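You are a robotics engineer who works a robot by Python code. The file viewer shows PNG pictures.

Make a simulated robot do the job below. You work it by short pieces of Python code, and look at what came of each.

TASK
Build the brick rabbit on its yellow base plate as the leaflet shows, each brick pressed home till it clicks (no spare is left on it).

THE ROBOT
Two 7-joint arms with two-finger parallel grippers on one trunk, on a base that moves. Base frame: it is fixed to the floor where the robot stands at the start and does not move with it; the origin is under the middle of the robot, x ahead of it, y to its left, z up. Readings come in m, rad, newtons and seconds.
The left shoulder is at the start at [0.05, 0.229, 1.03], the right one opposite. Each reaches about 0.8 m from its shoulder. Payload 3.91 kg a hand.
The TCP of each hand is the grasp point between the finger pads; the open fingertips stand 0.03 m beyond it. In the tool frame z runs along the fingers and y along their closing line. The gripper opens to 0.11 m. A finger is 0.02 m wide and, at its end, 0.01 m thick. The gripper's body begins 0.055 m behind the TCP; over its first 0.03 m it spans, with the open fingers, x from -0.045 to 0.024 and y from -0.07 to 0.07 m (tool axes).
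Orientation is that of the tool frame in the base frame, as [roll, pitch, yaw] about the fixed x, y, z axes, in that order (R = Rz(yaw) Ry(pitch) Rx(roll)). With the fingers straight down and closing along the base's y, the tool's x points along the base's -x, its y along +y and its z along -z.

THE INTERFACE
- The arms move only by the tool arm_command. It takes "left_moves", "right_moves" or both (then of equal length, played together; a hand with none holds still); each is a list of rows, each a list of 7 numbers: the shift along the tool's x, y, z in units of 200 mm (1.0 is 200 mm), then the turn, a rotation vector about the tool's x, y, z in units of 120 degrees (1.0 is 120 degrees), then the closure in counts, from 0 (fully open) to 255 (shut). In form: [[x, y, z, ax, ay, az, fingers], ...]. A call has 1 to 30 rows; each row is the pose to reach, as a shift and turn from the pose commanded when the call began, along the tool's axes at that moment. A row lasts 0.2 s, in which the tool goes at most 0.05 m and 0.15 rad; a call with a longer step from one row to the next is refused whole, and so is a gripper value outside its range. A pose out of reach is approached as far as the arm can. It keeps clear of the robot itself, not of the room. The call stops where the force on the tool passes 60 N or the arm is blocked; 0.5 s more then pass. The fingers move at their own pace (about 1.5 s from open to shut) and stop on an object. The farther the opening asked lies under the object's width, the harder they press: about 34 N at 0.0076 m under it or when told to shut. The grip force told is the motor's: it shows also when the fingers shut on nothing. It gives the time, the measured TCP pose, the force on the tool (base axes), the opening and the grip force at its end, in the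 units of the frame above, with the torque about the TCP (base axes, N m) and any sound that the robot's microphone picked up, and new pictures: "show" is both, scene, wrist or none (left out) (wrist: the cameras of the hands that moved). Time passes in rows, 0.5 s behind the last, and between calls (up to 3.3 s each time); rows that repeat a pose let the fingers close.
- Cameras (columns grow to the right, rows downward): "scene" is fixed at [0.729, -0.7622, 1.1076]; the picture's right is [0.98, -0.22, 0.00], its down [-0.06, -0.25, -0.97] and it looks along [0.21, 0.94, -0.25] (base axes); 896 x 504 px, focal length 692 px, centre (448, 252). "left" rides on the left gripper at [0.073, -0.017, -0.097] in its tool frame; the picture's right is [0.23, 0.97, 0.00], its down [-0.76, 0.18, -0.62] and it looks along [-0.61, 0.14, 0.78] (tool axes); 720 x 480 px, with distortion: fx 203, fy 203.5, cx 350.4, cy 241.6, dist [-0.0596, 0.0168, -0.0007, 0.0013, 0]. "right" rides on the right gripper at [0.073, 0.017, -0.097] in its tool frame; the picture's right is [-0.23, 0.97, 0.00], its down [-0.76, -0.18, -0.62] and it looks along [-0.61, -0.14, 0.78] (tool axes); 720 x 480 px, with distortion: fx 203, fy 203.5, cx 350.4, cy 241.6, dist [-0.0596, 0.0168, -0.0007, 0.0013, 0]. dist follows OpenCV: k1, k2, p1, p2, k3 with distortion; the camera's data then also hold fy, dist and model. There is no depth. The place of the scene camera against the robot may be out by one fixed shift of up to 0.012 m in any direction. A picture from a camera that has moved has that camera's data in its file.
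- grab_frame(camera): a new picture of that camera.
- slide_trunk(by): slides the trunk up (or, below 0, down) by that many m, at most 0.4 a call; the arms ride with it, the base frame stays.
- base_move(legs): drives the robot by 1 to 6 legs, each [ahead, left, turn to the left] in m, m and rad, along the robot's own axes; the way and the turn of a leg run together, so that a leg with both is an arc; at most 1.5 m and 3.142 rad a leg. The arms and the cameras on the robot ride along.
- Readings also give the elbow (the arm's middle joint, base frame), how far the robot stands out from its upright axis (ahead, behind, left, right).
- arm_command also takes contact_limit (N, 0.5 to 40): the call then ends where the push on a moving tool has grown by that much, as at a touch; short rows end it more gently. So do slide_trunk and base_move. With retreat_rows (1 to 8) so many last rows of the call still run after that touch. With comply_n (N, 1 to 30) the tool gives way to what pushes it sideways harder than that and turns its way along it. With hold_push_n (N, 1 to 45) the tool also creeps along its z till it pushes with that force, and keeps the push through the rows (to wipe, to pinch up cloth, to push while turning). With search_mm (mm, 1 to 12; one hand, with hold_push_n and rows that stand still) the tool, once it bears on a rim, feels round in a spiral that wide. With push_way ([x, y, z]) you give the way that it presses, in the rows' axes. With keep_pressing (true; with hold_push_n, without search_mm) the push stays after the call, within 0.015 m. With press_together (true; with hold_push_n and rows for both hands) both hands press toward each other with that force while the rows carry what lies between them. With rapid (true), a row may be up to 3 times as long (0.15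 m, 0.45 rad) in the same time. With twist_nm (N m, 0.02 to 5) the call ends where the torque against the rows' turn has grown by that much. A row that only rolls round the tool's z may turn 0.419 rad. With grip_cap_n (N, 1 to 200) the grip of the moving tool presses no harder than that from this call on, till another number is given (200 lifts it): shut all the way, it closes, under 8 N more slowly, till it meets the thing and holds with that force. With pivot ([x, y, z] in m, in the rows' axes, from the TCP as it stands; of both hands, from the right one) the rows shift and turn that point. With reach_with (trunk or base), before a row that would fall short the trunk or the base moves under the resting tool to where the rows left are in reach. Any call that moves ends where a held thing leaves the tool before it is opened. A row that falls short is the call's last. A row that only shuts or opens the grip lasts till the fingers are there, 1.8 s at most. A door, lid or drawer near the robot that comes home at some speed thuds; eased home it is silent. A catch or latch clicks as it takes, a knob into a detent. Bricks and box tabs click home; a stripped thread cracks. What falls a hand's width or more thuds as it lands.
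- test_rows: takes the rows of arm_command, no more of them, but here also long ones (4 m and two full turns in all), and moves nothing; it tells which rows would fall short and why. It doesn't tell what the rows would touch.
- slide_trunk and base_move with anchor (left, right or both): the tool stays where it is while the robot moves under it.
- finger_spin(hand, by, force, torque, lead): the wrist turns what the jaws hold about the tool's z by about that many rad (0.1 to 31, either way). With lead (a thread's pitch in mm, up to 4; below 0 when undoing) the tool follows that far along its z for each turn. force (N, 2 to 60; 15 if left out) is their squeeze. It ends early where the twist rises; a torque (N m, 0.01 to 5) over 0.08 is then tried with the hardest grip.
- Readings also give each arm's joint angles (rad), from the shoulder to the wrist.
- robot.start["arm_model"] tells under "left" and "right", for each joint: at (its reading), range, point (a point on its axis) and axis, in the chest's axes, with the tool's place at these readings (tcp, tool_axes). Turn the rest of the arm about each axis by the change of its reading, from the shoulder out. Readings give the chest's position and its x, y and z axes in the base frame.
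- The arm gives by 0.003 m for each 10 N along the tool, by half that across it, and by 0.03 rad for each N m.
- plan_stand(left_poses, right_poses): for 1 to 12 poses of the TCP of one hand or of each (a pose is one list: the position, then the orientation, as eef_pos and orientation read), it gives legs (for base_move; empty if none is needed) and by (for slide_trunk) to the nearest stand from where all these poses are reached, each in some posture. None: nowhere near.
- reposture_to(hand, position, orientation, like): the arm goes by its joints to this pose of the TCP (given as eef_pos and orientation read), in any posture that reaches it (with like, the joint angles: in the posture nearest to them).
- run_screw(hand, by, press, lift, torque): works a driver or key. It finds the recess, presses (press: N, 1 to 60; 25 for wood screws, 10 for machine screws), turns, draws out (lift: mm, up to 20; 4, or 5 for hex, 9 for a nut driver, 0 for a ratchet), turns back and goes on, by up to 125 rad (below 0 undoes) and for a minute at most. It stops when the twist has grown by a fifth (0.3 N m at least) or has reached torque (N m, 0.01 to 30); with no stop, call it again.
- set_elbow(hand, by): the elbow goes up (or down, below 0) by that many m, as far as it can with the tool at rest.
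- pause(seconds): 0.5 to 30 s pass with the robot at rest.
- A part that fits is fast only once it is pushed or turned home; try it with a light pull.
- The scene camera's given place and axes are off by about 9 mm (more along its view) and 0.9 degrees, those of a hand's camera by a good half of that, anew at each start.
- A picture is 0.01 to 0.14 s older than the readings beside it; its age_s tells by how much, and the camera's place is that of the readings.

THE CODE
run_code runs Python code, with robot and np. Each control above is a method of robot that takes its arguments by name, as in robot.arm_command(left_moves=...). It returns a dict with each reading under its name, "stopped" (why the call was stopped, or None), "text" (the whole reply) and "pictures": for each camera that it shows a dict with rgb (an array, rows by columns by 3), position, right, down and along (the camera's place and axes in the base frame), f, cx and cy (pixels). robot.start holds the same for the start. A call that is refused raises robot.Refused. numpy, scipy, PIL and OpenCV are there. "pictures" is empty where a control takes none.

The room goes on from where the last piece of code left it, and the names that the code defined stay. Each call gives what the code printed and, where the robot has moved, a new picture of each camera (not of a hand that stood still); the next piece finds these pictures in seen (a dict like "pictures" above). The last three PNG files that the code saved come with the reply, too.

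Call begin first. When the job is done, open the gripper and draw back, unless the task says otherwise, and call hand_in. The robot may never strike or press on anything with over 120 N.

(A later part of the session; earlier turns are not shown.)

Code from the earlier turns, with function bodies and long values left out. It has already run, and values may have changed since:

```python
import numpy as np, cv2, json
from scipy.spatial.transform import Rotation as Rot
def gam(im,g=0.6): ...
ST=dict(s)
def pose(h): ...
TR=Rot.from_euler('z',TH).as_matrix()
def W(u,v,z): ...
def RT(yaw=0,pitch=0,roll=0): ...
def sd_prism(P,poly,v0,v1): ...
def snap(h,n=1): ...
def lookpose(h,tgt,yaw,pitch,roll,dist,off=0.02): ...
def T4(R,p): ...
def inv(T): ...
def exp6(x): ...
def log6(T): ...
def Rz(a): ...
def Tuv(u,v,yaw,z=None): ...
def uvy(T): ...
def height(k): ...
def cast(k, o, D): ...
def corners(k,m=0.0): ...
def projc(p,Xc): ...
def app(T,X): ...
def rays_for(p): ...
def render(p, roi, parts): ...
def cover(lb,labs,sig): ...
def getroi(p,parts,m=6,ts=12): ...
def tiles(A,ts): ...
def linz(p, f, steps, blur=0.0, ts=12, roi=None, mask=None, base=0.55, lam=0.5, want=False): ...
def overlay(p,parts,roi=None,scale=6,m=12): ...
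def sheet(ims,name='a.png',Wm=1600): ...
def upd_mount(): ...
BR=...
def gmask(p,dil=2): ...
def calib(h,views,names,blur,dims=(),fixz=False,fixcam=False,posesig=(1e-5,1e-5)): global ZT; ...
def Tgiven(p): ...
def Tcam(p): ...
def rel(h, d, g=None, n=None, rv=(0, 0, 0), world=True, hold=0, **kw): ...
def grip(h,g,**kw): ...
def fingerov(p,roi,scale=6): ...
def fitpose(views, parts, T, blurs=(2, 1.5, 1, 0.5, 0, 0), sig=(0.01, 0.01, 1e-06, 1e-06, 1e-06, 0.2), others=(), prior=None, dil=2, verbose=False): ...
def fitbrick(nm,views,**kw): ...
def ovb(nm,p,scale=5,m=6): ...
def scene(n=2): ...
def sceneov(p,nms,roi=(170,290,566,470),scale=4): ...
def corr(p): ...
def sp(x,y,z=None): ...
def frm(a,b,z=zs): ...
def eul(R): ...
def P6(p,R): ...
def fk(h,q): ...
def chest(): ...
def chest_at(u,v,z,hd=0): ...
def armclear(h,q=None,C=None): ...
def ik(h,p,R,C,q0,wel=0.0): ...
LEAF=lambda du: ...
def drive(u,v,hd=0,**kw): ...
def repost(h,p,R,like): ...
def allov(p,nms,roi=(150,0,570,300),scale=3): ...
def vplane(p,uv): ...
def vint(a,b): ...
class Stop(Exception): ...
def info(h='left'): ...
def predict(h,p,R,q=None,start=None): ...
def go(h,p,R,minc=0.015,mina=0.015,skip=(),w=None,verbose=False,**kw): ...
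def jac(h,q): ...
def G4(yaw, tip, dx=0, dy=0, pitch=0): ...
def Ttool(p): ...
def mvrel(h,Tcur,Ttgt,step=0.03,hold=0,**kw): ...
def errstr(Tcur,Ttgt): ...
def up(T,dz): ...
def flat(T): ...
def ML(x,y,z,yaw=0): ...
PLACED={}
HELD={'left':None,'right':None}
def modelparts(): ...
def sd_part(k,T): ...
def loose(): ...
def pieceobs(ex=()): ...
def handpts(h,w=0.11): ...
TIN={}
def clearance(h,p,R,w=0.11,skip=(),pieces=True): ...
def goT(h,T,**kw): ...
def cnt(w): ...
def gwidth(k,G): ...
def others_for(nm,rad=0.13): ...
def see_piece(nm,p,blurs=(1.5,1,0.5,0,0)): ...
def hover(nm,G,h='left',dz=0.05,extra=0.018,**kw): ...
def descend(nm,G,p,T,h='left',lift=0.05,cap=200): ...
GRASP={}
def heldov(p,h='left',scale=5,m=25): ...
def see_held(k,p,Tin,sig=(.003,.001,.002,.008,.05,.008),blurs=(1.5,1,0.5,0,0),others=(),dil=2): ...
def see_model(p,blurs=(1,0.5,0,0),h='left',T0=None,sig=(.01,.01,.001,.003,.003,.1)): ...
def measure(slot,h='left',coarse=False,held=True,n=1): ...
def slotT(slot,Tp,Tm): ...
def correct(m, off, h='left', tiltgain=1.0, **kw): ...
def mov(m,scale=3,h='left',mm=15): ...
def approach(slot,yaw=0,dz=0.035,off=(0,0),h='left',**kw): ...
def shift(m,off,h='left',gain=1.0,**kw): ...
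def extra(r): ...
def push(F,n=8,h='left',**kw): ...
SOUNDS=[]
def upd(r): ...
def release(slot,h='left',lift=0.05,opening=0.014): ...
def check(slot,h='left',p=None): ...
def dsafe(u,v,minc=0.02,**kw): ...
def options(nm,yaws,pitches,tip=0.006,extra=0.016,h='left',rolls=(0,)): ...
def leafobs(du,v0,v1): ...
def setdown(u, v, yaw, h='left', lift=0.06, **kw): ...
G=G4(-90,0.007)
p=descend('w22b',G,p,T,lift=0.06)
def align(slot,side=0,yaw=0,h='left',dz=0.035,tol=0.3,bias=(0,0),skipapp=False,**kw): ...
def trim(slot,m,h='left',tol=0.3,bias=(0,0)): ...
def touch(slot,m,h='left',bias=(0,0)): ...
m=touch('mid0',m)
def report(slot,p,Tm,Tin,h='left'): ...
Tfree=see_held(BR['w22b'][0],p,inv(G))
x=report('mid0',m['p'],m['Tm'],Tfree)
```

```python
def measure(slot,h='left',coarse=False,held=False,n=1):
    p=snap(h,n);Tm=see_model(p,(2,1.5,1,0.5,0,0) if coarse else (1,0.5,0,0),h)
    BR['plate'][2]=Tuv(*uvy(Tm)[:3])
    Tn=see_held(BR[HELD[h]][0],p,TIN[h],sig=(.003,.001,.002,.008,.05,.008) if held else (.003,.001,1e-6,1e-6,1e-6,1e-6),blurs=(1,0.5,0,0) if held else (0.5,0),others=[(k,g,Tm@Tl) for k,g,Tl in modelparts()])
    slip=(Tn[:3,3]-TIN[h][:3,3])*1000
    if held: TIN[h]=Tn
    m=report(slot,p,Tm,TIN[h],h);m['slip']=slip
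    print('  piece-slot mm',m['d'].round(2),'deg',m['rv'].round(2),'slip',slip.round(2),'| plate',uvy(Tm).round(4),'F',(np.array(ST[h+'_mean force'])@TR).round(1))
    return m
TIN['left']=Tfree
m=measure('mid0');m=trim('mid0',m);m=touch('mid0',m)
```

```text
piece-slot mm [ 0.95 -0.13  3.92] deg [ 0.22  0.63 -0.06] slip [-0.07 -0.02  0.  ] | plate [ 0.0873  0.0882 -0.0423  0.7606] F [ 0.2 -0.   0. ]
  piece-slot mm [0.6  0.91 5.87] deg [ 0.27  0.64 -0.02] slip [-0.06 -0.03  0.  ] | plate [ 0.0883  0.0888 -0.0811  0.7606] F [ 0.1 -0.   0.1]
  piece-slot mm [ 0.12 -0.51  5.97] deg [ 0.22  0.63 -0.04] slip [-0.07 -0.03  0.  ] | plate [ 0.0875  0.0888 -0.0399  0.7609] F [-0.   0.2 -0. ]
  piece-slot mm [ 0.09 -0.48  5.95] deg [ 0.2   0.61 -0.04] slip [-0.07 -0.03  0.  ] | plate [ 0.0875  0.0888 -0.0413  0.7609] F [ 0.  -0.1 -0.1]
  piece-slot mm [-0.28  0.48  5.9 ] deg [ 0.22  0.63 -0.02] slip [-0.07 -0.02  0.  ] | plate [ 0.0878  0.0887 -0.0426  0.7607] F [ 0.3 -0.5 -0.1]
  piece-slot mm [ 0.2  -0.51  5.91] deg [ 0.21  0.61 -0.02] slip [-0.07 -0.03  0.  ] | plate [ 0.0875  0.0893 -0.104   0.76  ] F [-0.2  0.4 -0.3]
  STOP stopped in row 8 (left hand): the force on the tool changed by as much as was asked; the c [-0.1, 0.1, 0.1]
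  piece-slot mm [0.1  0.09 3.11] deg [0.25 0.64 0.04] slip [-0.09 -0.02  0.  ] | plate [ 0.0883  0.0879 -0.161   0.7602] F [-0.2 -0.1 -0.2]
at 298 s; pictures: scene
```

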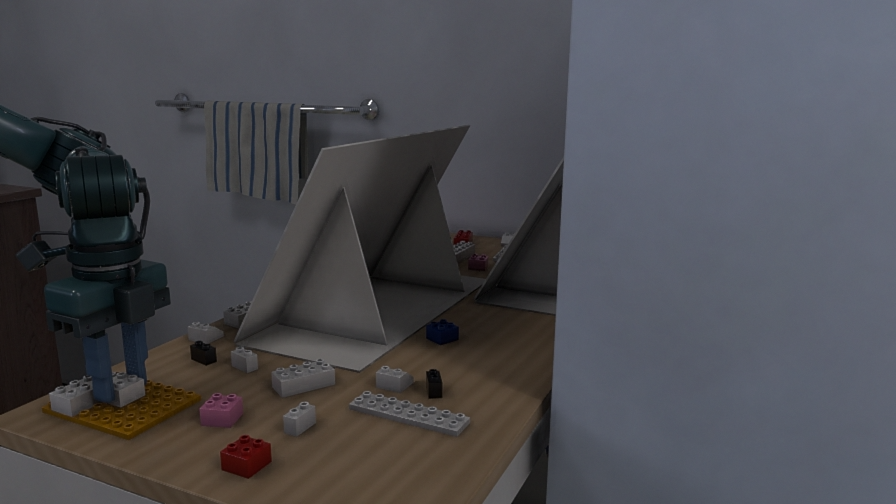

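```python
def Fm(h='left'): return np.array(ST[h+'_mean force'])@TR
COUP=np.zeros(2)
def clicks(): return sum('click' in l for t,l in SOUNDS)
def press(Fmax,h='left',step=7,extraF=0,maxit=14,ff=None):
    global COUP
    n0=clicks();upd(robot.pause(seconds=0.5));F=Fm(h);tot=np.zeros(3);z0=pose(h)[0][2];Fc=None
    for it in range(maxit):
        if clicks()>n0 and Fc is None: Fc=F[2];Fmax=min(Fmax,Fc+extraF)
        if F[2]>Fmax-1.5: break
        dF=min(step,Fmax-F[2]);dz=-dF*0.0003
        lat=F[:2]*0.00011*(np.linalg.norm(F[:2])>0.7)+(COUP if ff is None else ff)*(-dz)
        r=rel(h,(*lat,dz),n=2,hold=3);tot+=[*lat,dz];F=Fm(h)
        print('   F',F.round(1),'T',(np.array(r[h+'_torque'])@TR).round(2),'dz %.1f'%((pose(h)[0][2]-z0)*1000),'cmd',(tot*1000).round(1))
        if r['stopped']: print(r['stopped']);break
        if pose(h)[0][2]-z0<-0.008: print('   sank too far');break
    PRESS['tot']=tot;return clicks()>n0
PRESS={}
def unload(h='left'):
    for it in range(4):
        F=Fm(h)
        if F[2]<2.5 and np.linalg.norm(F[:2])<2: break
        dz=max(F[2]-1,0)*0.00028;t=PRESS['tot'];lat=-t[:2]*min(1,dz/max(-t[2],1e-4)) if it==0 else 0*F[:2]
        rel(h,(*(lat+F[:2]*0.0001),dz),n=3,hold=3)
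    print('   unloaded',Fm(h).round(1))
def release(slot,h='left',lift=0.05,opening=0.014):
    unload(h)
    nm=HELD[h];w=gwidth(BR[nm][0],GRASP[h])
    r=grip(h,cnt(min(0.11,w+opening)));print('  opened',r[h+'_grip_width'],r[h+'_ft_force'])
    PLACED[slot]=nm;HELD[h]=None
    r=rel(h,(0,0,0.014),n=3,contact_limit=5)
    if r['stopped']: raise Stop(r['stopped'])
    r=rel(h,(0,0,lift-0.014))
    return check(slot,h)
ok=press(32);print(ok);m=measure('mid0')
```

```text
F [-0.9 -0.1  4.9] T [ 0.    0.01 -0.01] dz 0.0 cmd [ 0.   0.  -2.1]
   F [-1.7  0.1  8.2] T [-0.01  0.07  0.  ] dz -0.3 cmd [-0.1 -0.  -4.2]
   F [-1.9  0.4  9.4] T [ 0.02  0.08 -0.04] dz -1.8 cmd [-0.3  0.  -6.3]
  >> heard: click
   F [-0.5  1.3 10.3] T [ 0.01  0.02 -0.01] dz -2.7 cmd [-0.5  0.1 -8.4]
True
  piece-slot mm [ 0.06  0.09 -0.05] deg [0.29 0.37 0.06] slip [-0.09 -0.01  0.  ] | plate [ 0.0877  0.088  -0.185   0.7601] F [-0.6  1.8 10. ]
at 304 s; pictures: scene, left
```

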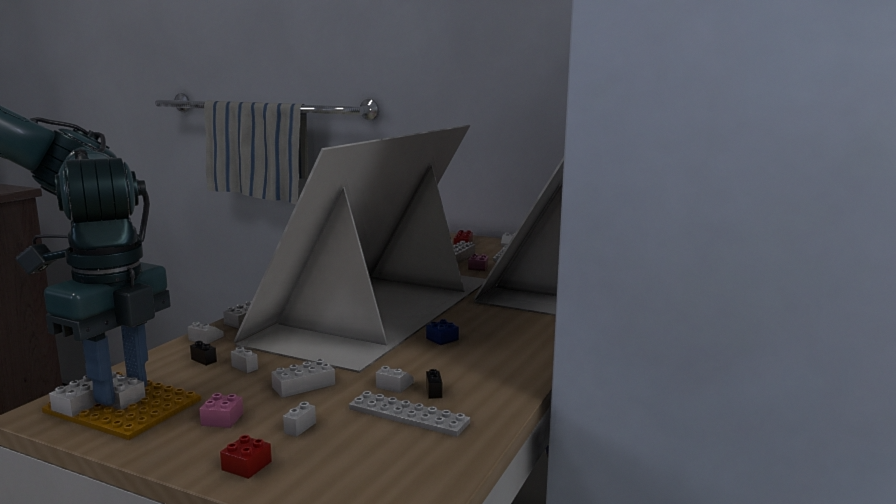

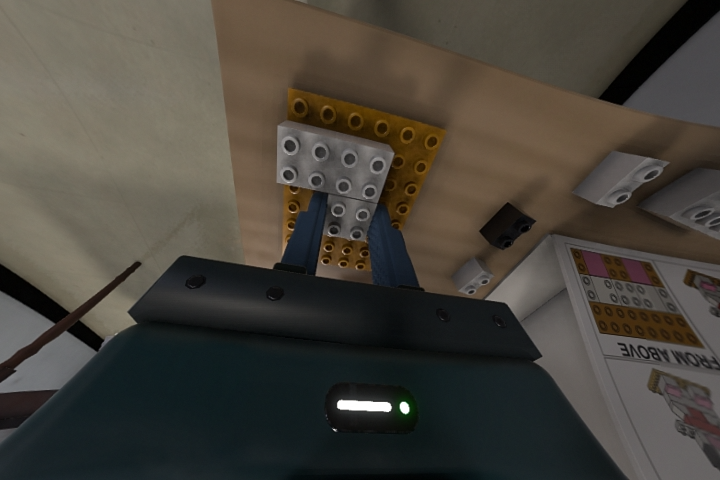

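```python
m=release('mid0')
r=go('left',W(0.03,0.20,0.88),RT(0,0));info()
r=go('left',W(0.03,0.32,0.87),RT(0,5));info()
p=snap('left')
BR['wsd'][2]=Tuv(0.026,0.272,92);BR['w24c'][2]=Tuv(0.034,0.352,84);BR['tb'][2]=Tuv(0.035,0.458,0)
for n in('wsd','w24c','tb'): print(n,fitbrick(n,[p],blurs=(4,3,3,2,2,1.5,1,0.5,0,0)))
sheet([allov(p,['wsd','w24c','tb'],(150,20,600,300),3),cv2.resize(gam(p['rgb'][20:300,150:600],0.7),None,fx=3,fy=3,interpolation=cv2.INTER_CUBIC)])
```

```text
unloaded [ 0.3 -0.8  2.4]
  opened 0.0463 [-0.4, 0.0, -1.1]
  seated check mid0 mm [-0.16  0.04  0.32] deg [0.17 0.49 0.13] plate [ 0.087   0.0892 -0.245   0.7616]
tcp [0.0309 0.198  0.8791] q [0.29, 1.403, -0.45, 1.983, 1.368, -1.494, 0.482] elbow [-0.241  0.323  1.095] (0.151, 'fore', 'leaf1') w 0.0463 F [0.1, -0.3, 0.6]
tcp [0.0311 0.3209 0.8719] q [0.15, 1.684, -0.545, 1.714, 1.618, -1.079, 0.096] elbow [-0.265  0.324  1.178] (0.15, 'fore', 'leaf1') w 0.0463 F [1.1, -0.4, 0.8]
wsd [ 0.0239  0.2734 90.0229  0.76  ]
w24c [ 0.027   0.3552 81.3028  0.76  ]
tb [ 0.0307  0.46   -7.3226  0.76  ]
at 313 s; pictures: scene, left, a.png
```

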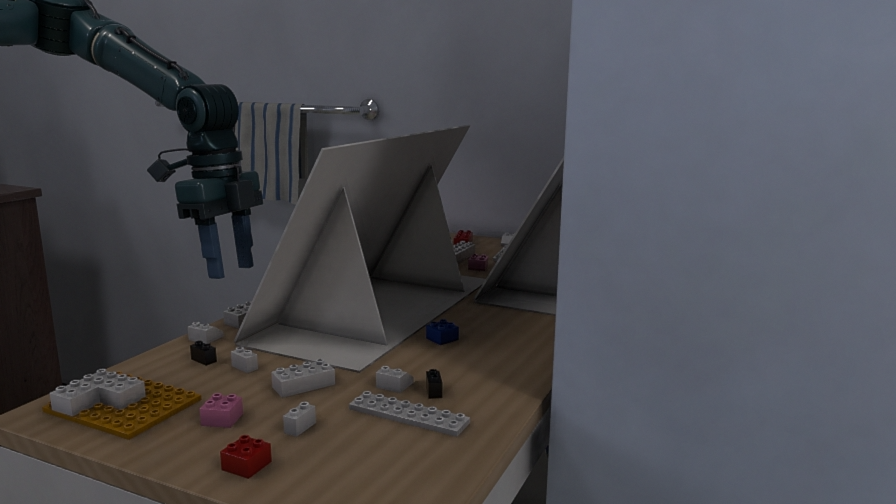

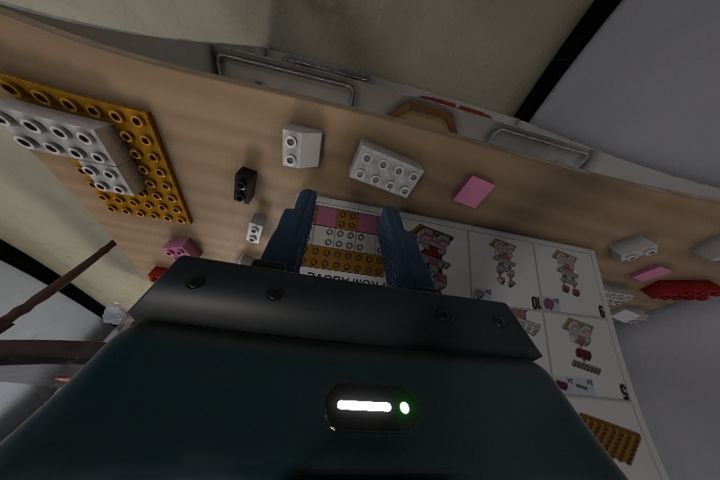

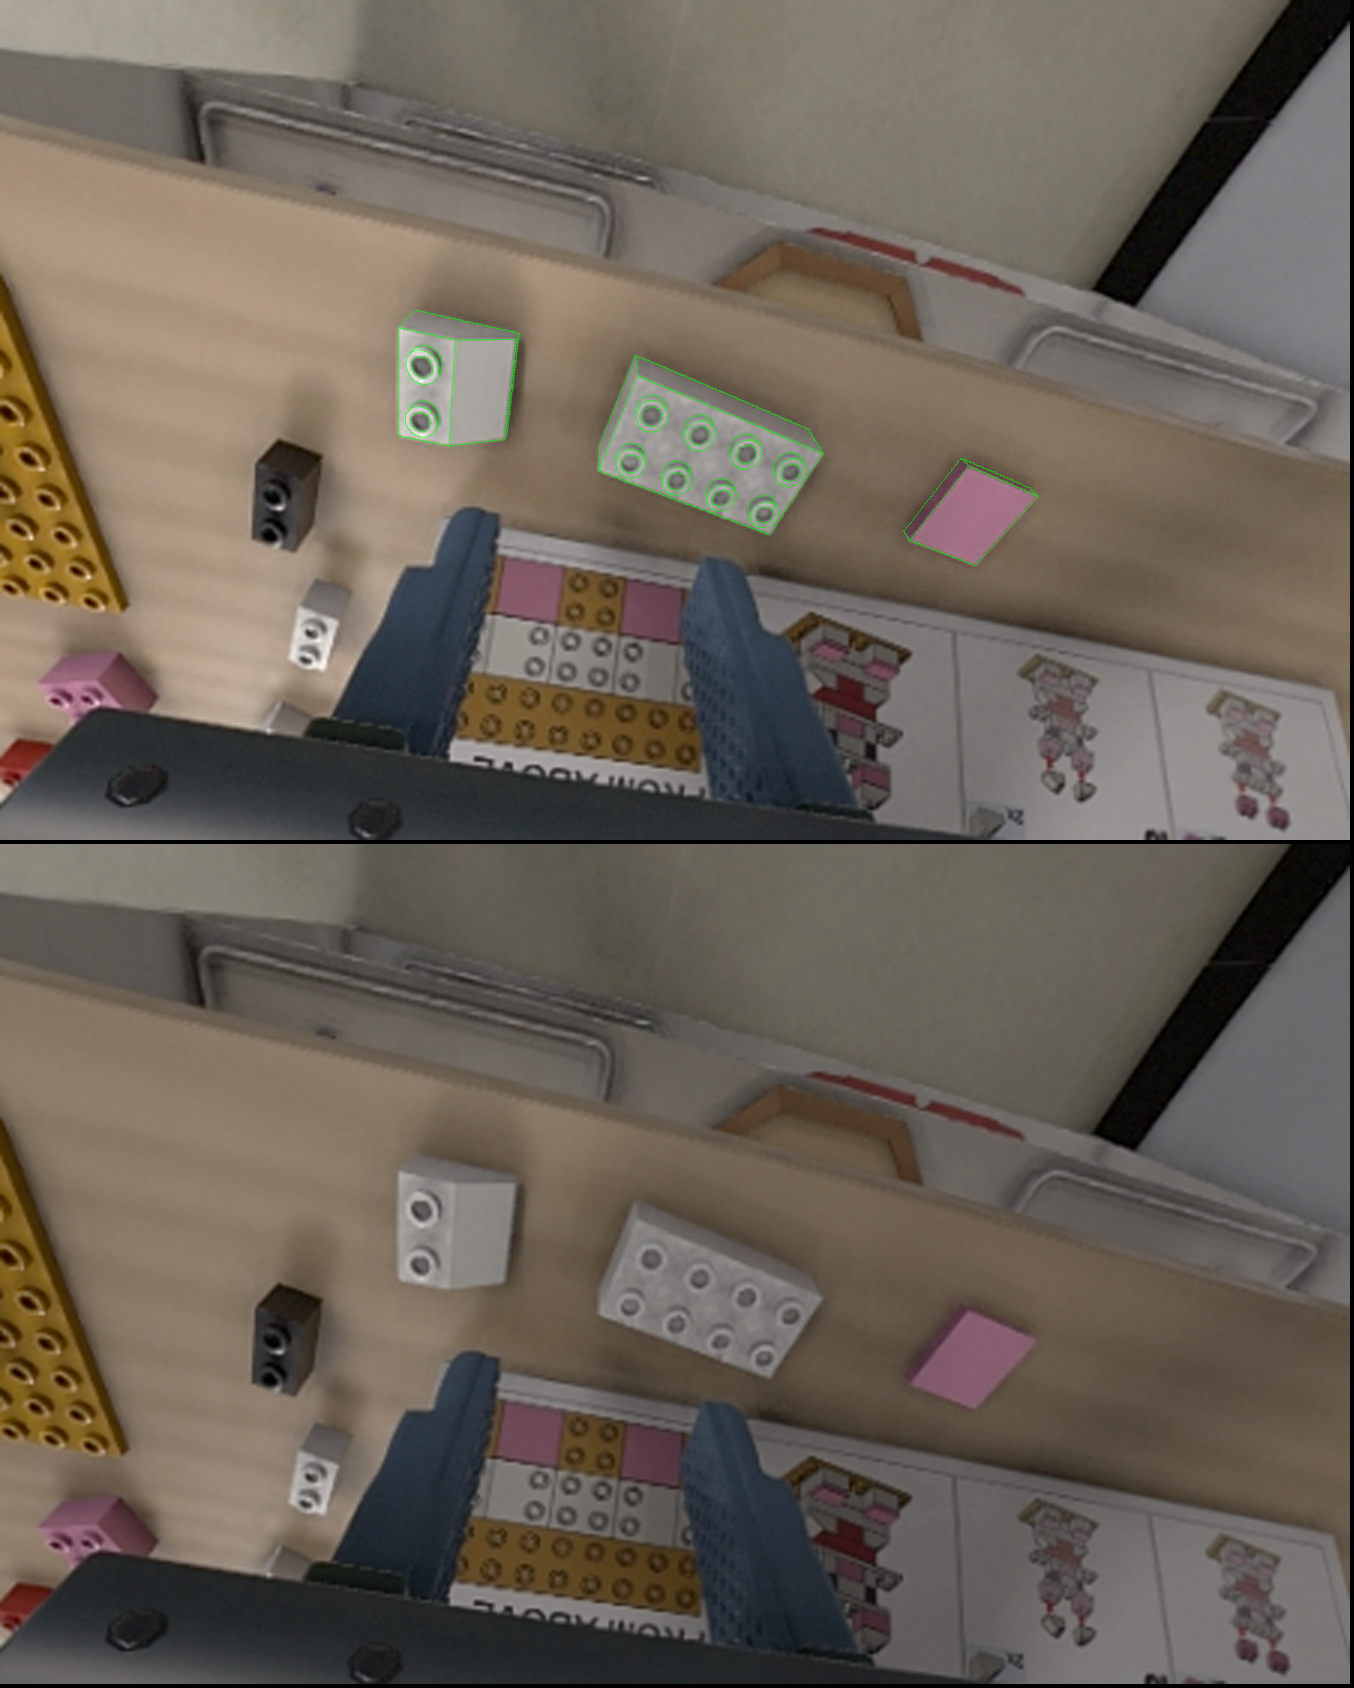

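```python
G=G4(-90,0.007)
p,T=hover('w24c',G,dz=0.045,extra=0.016);info()
p=descend('w24c',G,p,T,lift=0.06);info()
hv=heldov(p)
r=go('left',W(0.02,0.20,0.87),RT(0,0))
m=align('legR',side=1,dz=0.04,minc=0.01);m=touch('legR',m);info()
sheet([hv,mov(m,4)])
```

```text
grasp clearance (0.0138, 'f', 'wsd')
w24c was [ 0.027   0.3552 81.3028  0.76  ] now [ 0.027   0.3566 81.2209  0.7606]
tcp [0.0268 0.3558 0.8406] q [0.161, 1.534, -0.501, 1.527, 1.543, -1.229, -0.176] elbow [-0.256  0.326  1.131] (0.125, 'fore', 'leaf1') w 0.0793 F [-0.3, 0.0, 0.2]
  pick err d(mm) [ 0.87 -0.77 -8.11] rot(deg) [ 0.3  -0.07 -0.1 ]
  pick err d(mm) [-0.21 -0.18  0.79] rot(deg) [ 0.16 -0.15 -0.13]
  gripped 0.0625 34.2 [0.1, 0.3, -0.6]
  in hand (piece frame) mm [-0.18 -0.17 -0.09] deg [-0.43  0.4   0.  ] None
tcp [0.0271 0.3565 0.8575] q [0.162, 1.571, -0.487, 1.546, 1.567, -1.243, -0.173] elbow [-0.255  0.326  1.143] (0.133, 'fore', 'leaf1') w 0.0625 F [-0.5, -0.1, -0.3]
  piece-slot mm [ 3.41  1.19 37.63] deg [-0.14  0.14 -0.23] slip [ 0.04 -0.    0.  ] | plate [ 0.0875  0.0887 -0.257   0.7603] F [ 0.1 -0.1  0.1]
  piece-slot mm [2.66 0.36 7.34] deg [-0.1   0.12  0.22] slip [ 0.05 -0.01  0.  ] | plate [ 0.0869  0.089  -0.2106  0.7603] F [-0.1 -0.4  0.3]
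  piece-slot mm [ 0.06 -0.13  5.66] deg [-0.03  0.12  0.21] slip [ 0.   -0.01  0.  ] | plate [ 0.0874  0.0901 -0.2167  0.7599] F [ 0.3 -0.1  0.2]
  STOP stopped in row 7 (left hand): the force on the tool changed by as much as was asked; the c [-0.4, -0.1, 0.5]
  piece-slot mm [0.38 0.08 3.29] deg [-0.04  0.12  0.04] slip [ 0.03 -0.02 -0.  ] | plate [0.0872 0.09   0.0035 0.7604] F [ 0.  -0.3 -0.1]
tcp [0.12   0.0736 0.8072] q [0.604, 0.784, -0.714, 1.709, 0.96, -1.716, 0.599] elbow [-0.133  0.229  0.969] (0.154, 'fore', 'leaf1') w 0.0625 F [-0.5, 0.0, -0.9]
at 331 s; pictures: scene, left, a.png
```

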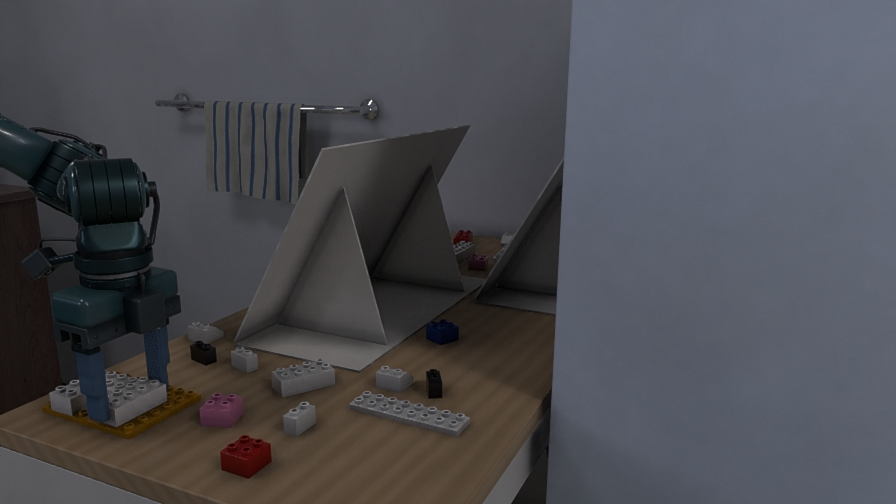

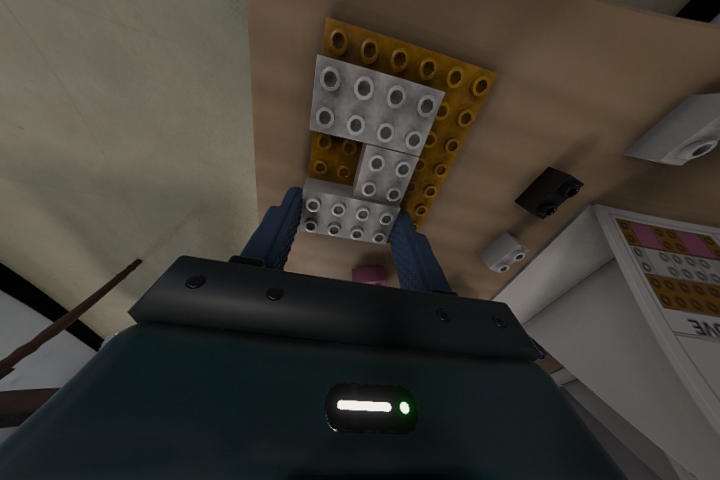

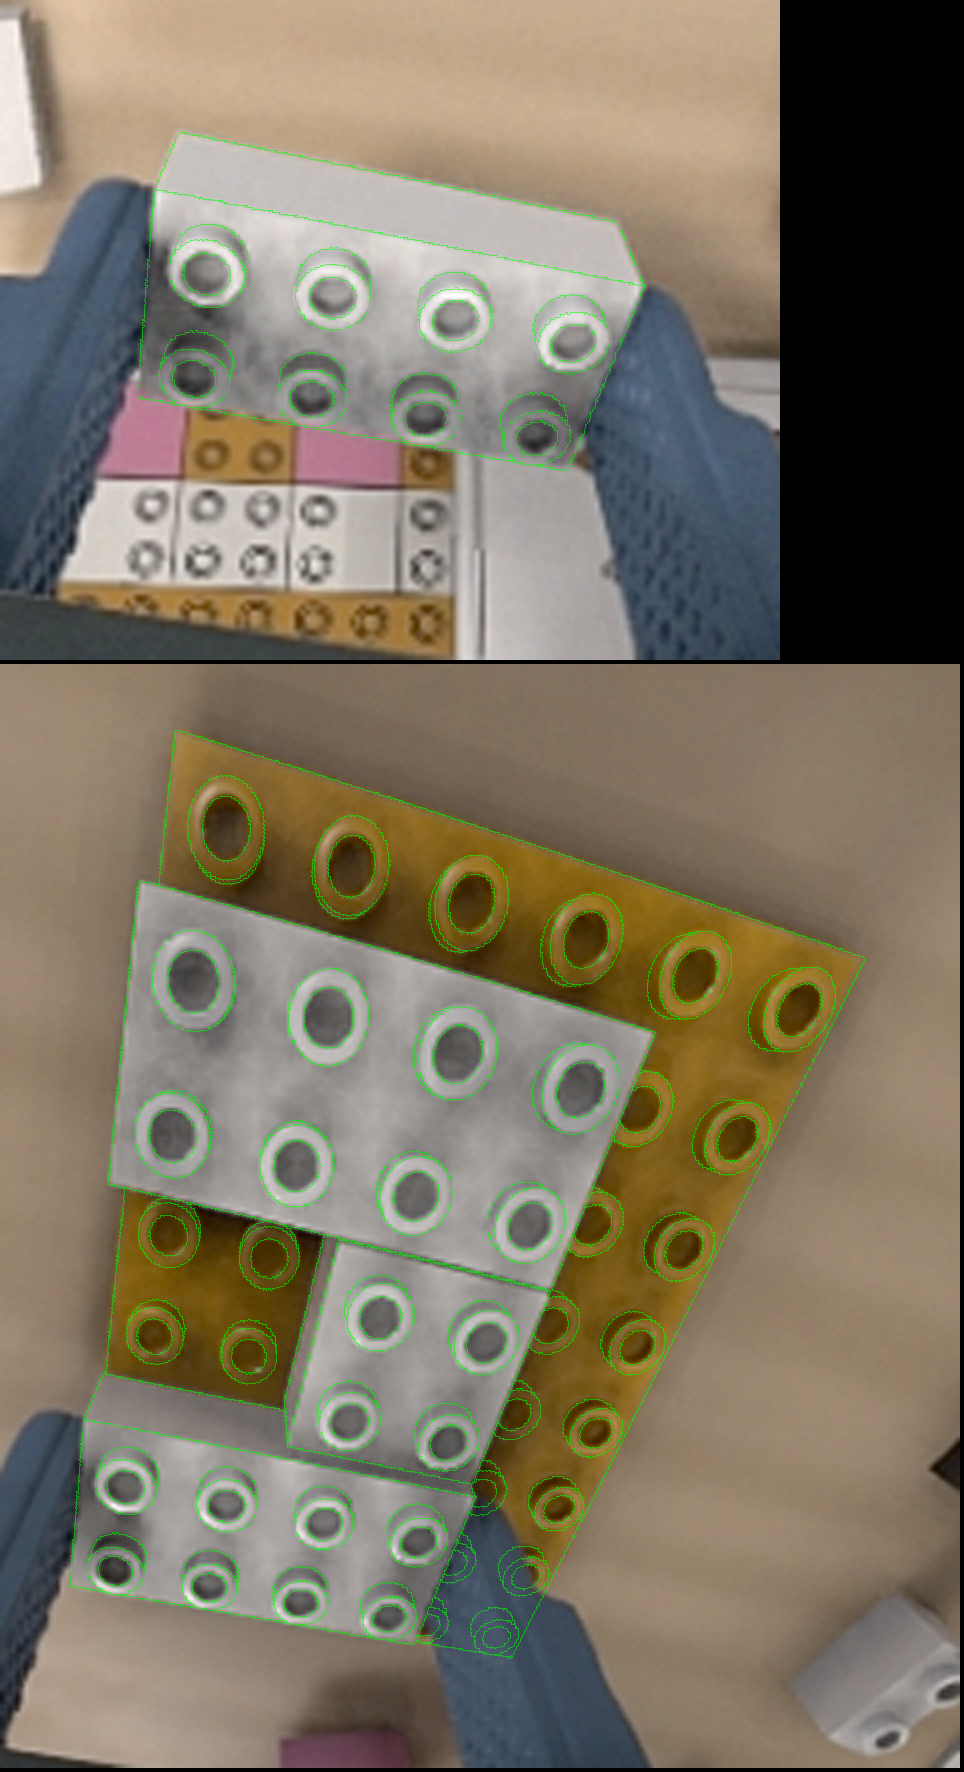

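```python
ok=press(40);print(ok);m=measure('legR')
if ok: m=release('legR')
```

```text
F [-1.2  0.6  4.4] T [ 0.04 -0.02 -0.02] dz 0.0 cmd [ 0.   0.  -2.1]
   F [-1.8 -0.   8.3] T [0.05 0.04 0.  ] dz -0.2 cmd [-0.1  0.1 -4.2]
   F [-3.1  0.5 12.5] T [ 0.03  0.09 -0.01] dz -0.3 cmd [-0.3  0.1 -6.3]
   F [-1.  -0.1 15.5] T [0.08 0.09 0.  ] dz -0.5 cmd [-0.7  0.1 -8.4]
   F [-1.7 -0.4 19.2] T [0.02 0.04 0.01] dz -0.6 cmd [ -0.8   0.1 -10.5]
   F [-1.   0.3 22.8] T [0.01 0.03 0.  ] dz -0.8 cmd [ -1.    0.1 -12.6]
  >> heard: click
   F [-2.3 -0.2 21.4] T [0.11 0.04 0.02] dz -2.9 cmd [ -1.1   0.1 -14.7]
True
  piece-slot mm [ 0.39  0.04 -0.18] deg [ 0.12 -0.41  0.07] slip [ 0.02 -0.01  0.  ] | plate [ 0.0869  0.0893 -0.0774  0.761 ] F [-2.6 -0.6 21.8]
   unloaded [0.7 0.8 2.6]
  opened 0.0783 [0.3, 0.7, 0.0]
  seated check legR mm [ 0.17  0.2  -0.04] deg [ 0.56 -0.3   0.16] plate [ 0.0859  0.0888 -0.095   0.7602]
at 348 s; pictures: scene, left
```

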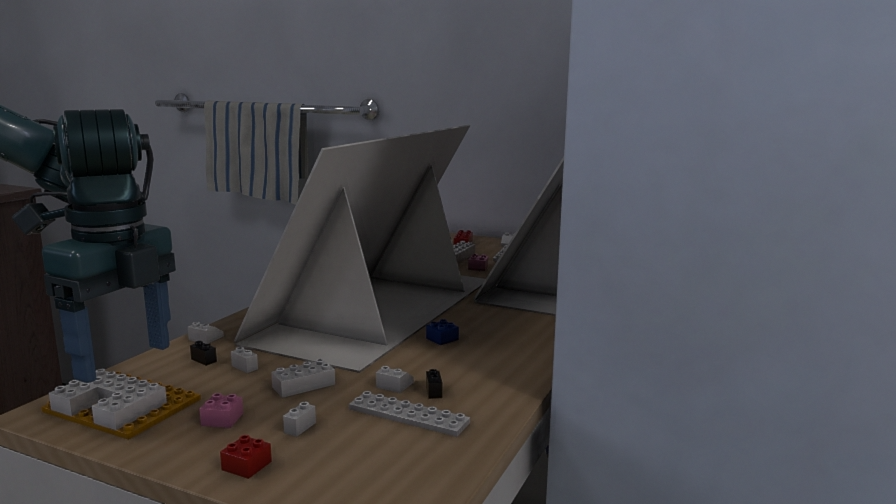

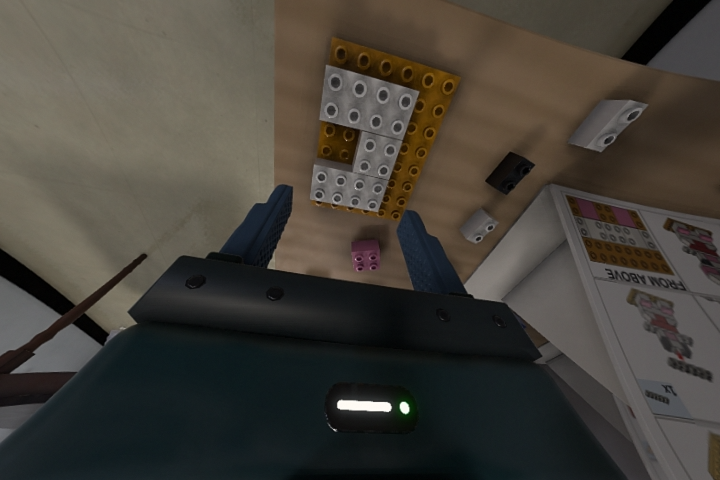

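```python
r=go('left',W(0.03,0.25,0.87),RT(0,0))
G=G4(0,0.0012)
p,T=hover('tb',G,dz=0.045,extra=0.016);info()
p=descend('tb',G,p,T,lift=0.07);info()
hv=heldov(p,scale=4)
r=go('left',W(0.02,0.22,0.875),RT(0,0))
r=go('left',W(0.055,0.06,0.875),RT(90,0));info()
m=align('tileL',side=0,yaw=90,dz=0.03,minc=0.01);info()
sheet([hv,mov(m,3)])
```

```text
grasp clearance (0.026, 'f', 'leaf1')
tb was [ 0.0307  0.46   -7.3226  0.76  ] now [ 0.0311  0.4609 -7.1524  0.7598]
tcp [0.0314 0.4626 0.837 ] q [0.377, 1.295, -0.384, 0.995, 1.347, -1.443, -0.586] elbow [-0.225  0.316  1.072] (0.118, 'fore', 'leaf1') w 0.0474 F [0.3, 0.0, -0.1]
  pick err d(mm) [-0.56 -0.12 -8.86] rot(deg) [-0.24  0.02 -0.37]
  pick err d(mm) [0.49 0.04 0.71] rot(deg) [0.19 0.22 0.39]
  gripped 0.0305 33.9 [0.4, 0.1, 0.6]
  in hand (piece frame) mm [ 0.74  0.14 -0.17] deg [ 0.02  0.23 -0.18] None
tcp [0.0312 0.4604 0.8611] q [0.365, 1.333, -0.349, 1.04, 1.37, -1.484, -0.557] elbow [-0.228  0.317  1.082] (0.13, 'fore', 'leaf1') w 0.0305 F [0.4, 0.0, 0.4]
tcp [0.0549 0.0593 0.8748] q [0.576, 0.939, -0.656, 2.072, 1.119, -1.829, 2.388] elbow [-0.159  0.261  1.   ] (0.21, 'fore', 'leaf1') w 0.0305 F [-0.9, -0.1, -0.3]
  piece-slot mm [-3.06  0.24 29.41] deg [-0.03 -0.11 -0.22] slip [-0.09  0.12  0.  ] | plate [ 0.0883  0.0887 -0.0961  0.7604] F [ 0.3 -0.2  0.3]
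  piece-slot mm [-0.2   0.83  7.64] deg [-0.02 -0.17 -0.22] slip [-0.15 -0.26  0.  ] | plate [ 0.0873  0.0884 -0.125   0.7593] F [-0.1  0.2 -0.2]
  piece-slot mm [ 0.36 -0.1   6.56] deg [ 0.01 -0.2  -0.21] slip [-0.13 -0.29  0.  ] | plate [ 0.0871  0.0882 -0.1338  0.76  ] F [-0.  -0.1  0.2]
  piece-slot mm [ 0.32 -0.08  5.62] deg [-0.02 -0.15 -0.23] slip [-0.17 -0.29  0.  ] | plate [ 0.0885  0.0882 -0.1446  0.7607] F [-0.2 -0.  -0. ]
  piece-slot mm [ 0.34 -0.11  5.63] deg [-0.01 -0.16 -0.23] slip [-0.18 -0.27  0.  ] | plate [ 0.0885  0.0881 -0.1447  0.7606] F [-0.2 -0.1  0.1]
  piece-slot mm [-0.61 -0.52  6.58] deg [ 0.05 -0.14 -0.19] slip [-0.13  0.19  0.  ] | plate [ 0.088   0.0878 -0.1886  0.7601] F [-0.1  0.1 -0. ]
  piece-slot mm [ 0.32 -0.1   6.58] deg [-0.01 -0.19 -0.2 ] slip [-0.14 -0.29  0.  ] | plate [ 0.0871  0.088  -0.1557  0.7606] F [0.2 0.1 0.1]
tcp [0.0552 0.0557 0.8235] q [0.496, 0.909, -0.712, 2.009, 1.002, -1.717, 2.353] elbow [-0.167  0.257  0.98 ] (0.193, 'fore', 'table') w 0.0305 F [-0.5, 0.4, 0.5]
at 370 s; pictures: scene, left, a.png
```

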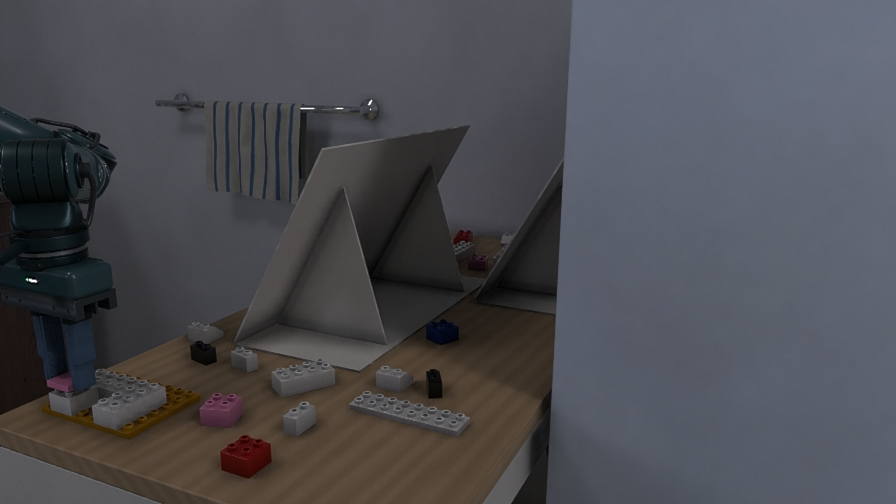

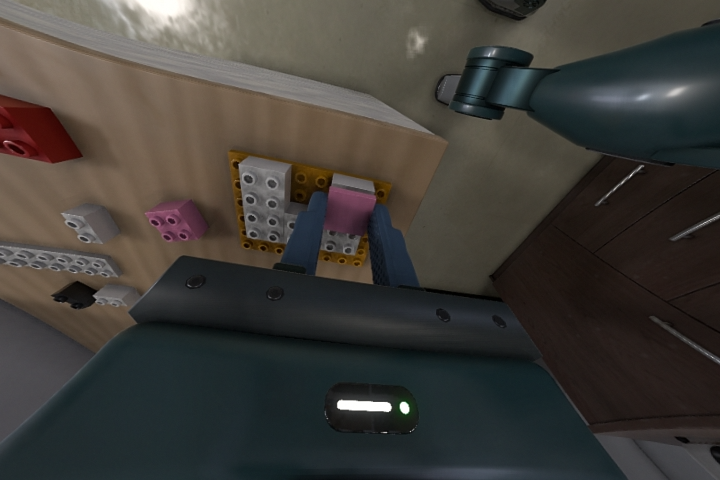

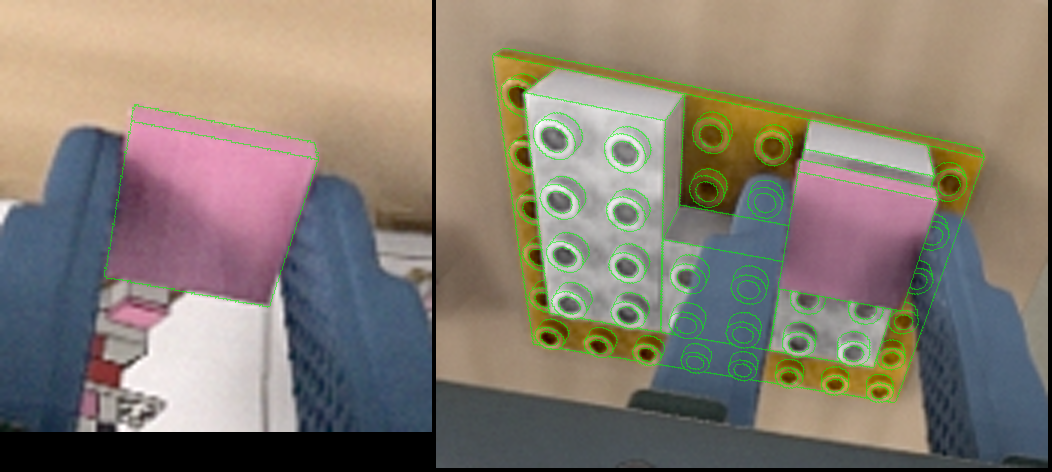

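```python
def trim(slot,m,h='left',tol=0.4,bias=(0,0)):
    for i in range(4):
        if np.abs(m['d'][:2]-bias).max()<tol and m['d'][2]<7.5: break
        r=shift(m,(*bias,6.0),h,gain=1.0 if np.abs(m['d'][:2]-bias).max()>1 else 0.8,contact_limit=4);m=measure(slot,h)
    return m
def engage(slot,m,h='left',bias=(0,0),zmax=3.65):
    for i in range(3):
        m=touch(slot,m,h,bias)
        if m['d'][2]<zmax and np.abs(m['d'][:2]).max()<0.8: return m
        print('  not entered, again');r=shift(m,(*bias,5.8),h,contact_limit=4);m=measure(slot,h);m=trim(slot,m,h,0.35,bias)
    raise Stop('does not enter')
m=engage('tileL',m)
ok=press(24,step=6);print(ok);m=measure('tileL')
if ok: m=release('tileL',opening=0.012)
```

```text
STOP stopped in row 7 (left hand): the force on the tool changed by as much as was asked; the c [0.1, -0.4, 0.2]
  piece-slot mm [0.56 0.71 2.96] deg [ 0.01 -0.2  -0.2 ] slip [-0.19 -0.29  0.  ] | plate [ 0.0871  0.0878 -0.1473  0.7607] F [-0.1 -0.2  0.6]
   F [-0.5  0.   4.7] T [0.02 0.08 0.02] dz 0.0 cmd [ 0.   0.  -1.8]
   F [-0.9  0.6  9.1] T [ 0.05  0.15 -0.02] dz 0.0 cmd [ 0.   0.  -3.6]
   F [-2.2  0.8 13.5] T [0.   0.27 0.02] dz 0.0 cmd [-0.1  0.1 -5.4]
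   F [-0.6  2.2 15.2] T [-0.    0.18  0.  ] dz 0.0 cmd [-0.3  0.2 -7.2]
   F [-0.   0.1 18.7] T [0.05 0.23 0.02] dz -0.2 cmd [-0.4  0.4 -9. ]
   F [-0.1  0.4 20.8] T [0.08 0.23 0.03] dz -0.4 cmd [ -0.4   0.4 -10.6]
   F [-1.1  0.4 23.1] T [ 0.04  0.24 -0.05] dz -0.5 cmd [ -0.4   0.4 -11.6]
False
  piece-slot mm [0.69 0.75 2.44] deg [ 0.07 -0.38 -0.3 ] slip [-0.31 -0.25  0.  ] | plate [ 0.0872  0.0882 -0.0398  0.7609] F [-0.9  0.7 22.7]
at 382 s; pictures: scene, left
```

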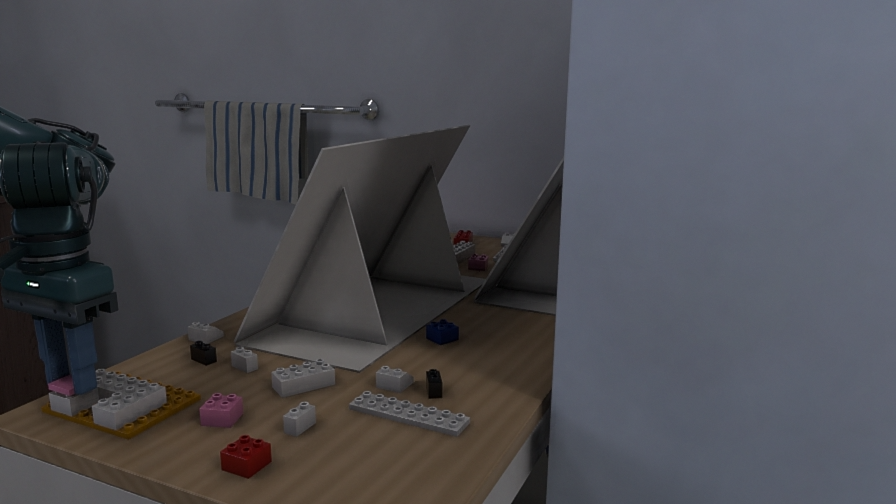

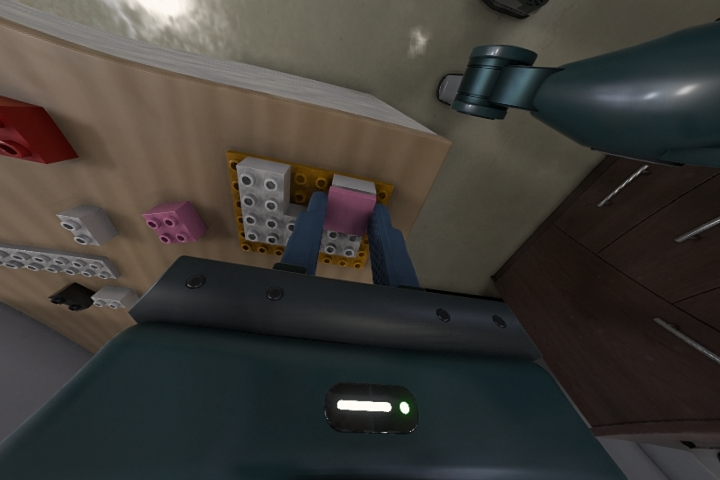

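```python
print(pose('left')[0][2]-0.8168)
unload();r=rel('left',(0,0,0.003));m=measure('tileL')
m=trim('tileL',m,tol=0.3,bias=(-0.15,-0.1));m=touch('tileL',m,bias=(-0.15,-0.1));print(pose('left')[0][2]-0.8168)
```

```text
0.0039000000000000146
   unloaded [-0.3  0.2  2.6]
  piece-slot mm [0.26 0.54 4.8 ] deg [-0.   -0.17 -0.25] slip [-0.33 -0.27  0.  ] | plate [ 0.0875  0.0878 -0.0599  0.7601] F [ 0.4  0.1 -0. ]
  piece-slot mm [-0.67  0.21  5.84] deg [-0.01 -0.14 -0.26] slip [-0.31  0.3  -0.  ] | plate [ 0.0872  0.0883 -0.0744  0.7601] F [-0.  -0.1 -0.2]
  piece-slot mm [-0.64  0.13  5.84] deg [-0.01 -0.13 -0.25] slip [-0.3   0.27  0.  ] | plate [ 0.0872  0.0883 -0.092   0.7601] F [0.1 0.  0.1]
  piece-slot mm [ 0.71 -0.55  5.85] deg [ 0.01 -0.16 -0.25] slip [-0.34 -0.23 -0.  ] | plate [ 0.0875  0.0879 -0.0913  0.7596] F [ 0.2 -0.1 -0.1]
  piece-slot mm [-0.66  0.16  5.8 ] deg [-0.01 -0.15 -0.24] slip [-0.31  0.28  0.  ] | plate [ 0.088   0.0875 -0.0174  0.7599] F [-0.   0.3  0.1]
  STOP stopped in row 8 (left hand): the force on the tool changed by as much as was asked; the c [-0.1, 0.0, 0.6]
  piece-slot mm [-0.38  0.65  1.73] deg [ 0.03 -0.16 -0.02] slip [-0.43  0.2   0.  ] | plate [ 0.0886  0.087  -0.2834  0.7606] F [-0.2 -0.3  0.1]
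0.0020000000000000018
at 395 s; pictures: scene
```

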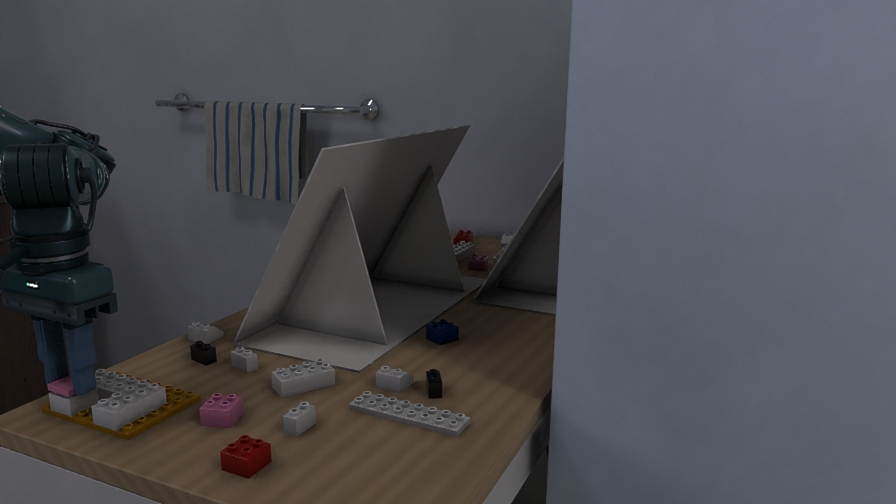

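```python
ok=press(24,step=6);print(ok);m=measure('tileL');print(pose('left')[0][2]-0.8168)
if ok: m=release('tileL',opening=0.012);sheet([mov(m,4)])
```

```text
F [-1.1  0.2  4.2] T [0.   0.01 0.  ] dz 0.0 cmd [ 0.   0.  -1.8]
   F [-1.7  0.2  8.2] T [-0.01  0.06  0.03] dz -0.3 cmd [-0.1  0.  -3.6]
   F [-2.7  0.5 10.4] T [-0.    0.05  0.04] dz -0.5 cmd [-0.3  0.  -5.4]
   F [ 0.2 -0.6 10.2] T [0.   0.01 0.02] dz -3.9 cmd [-0.6  0.1 -7.2]
   F [-1.3  0.8 13.9] T [0.01 0.05 0.01] dz -3.0 cmd [-0.6  0.1 -9. ]
  >> heard: click
   F [-0.9 -0.5 16.4] T [ 0.03  0.09 -0.01] dz -3.0 cmd [ -0.7   0.2 -10.8]
True
  piece-slot mm [-0.36  0.74 -1.32] deg [-0.13 -0.46 -0.02] slip [-0.36  0.19  0.  ] | plate [ 0.0887  0.0878 -0.2731  0.761 ] F [-0.7 -0.1 16.7]
-0.0010999999999999899
   unloaded [ 0.1 -0.3  0. ]
  opened 0.044 [-0.1, 0.1, 0.0]
  seated check tileL mm [-0.22  0.42 -0.48] deg [ 0.53  1.09 -0.32] plate [ 0.0884  0.0876 -0.1954  0.7604]
at 411 s; pictures: scene, left, a.png
```

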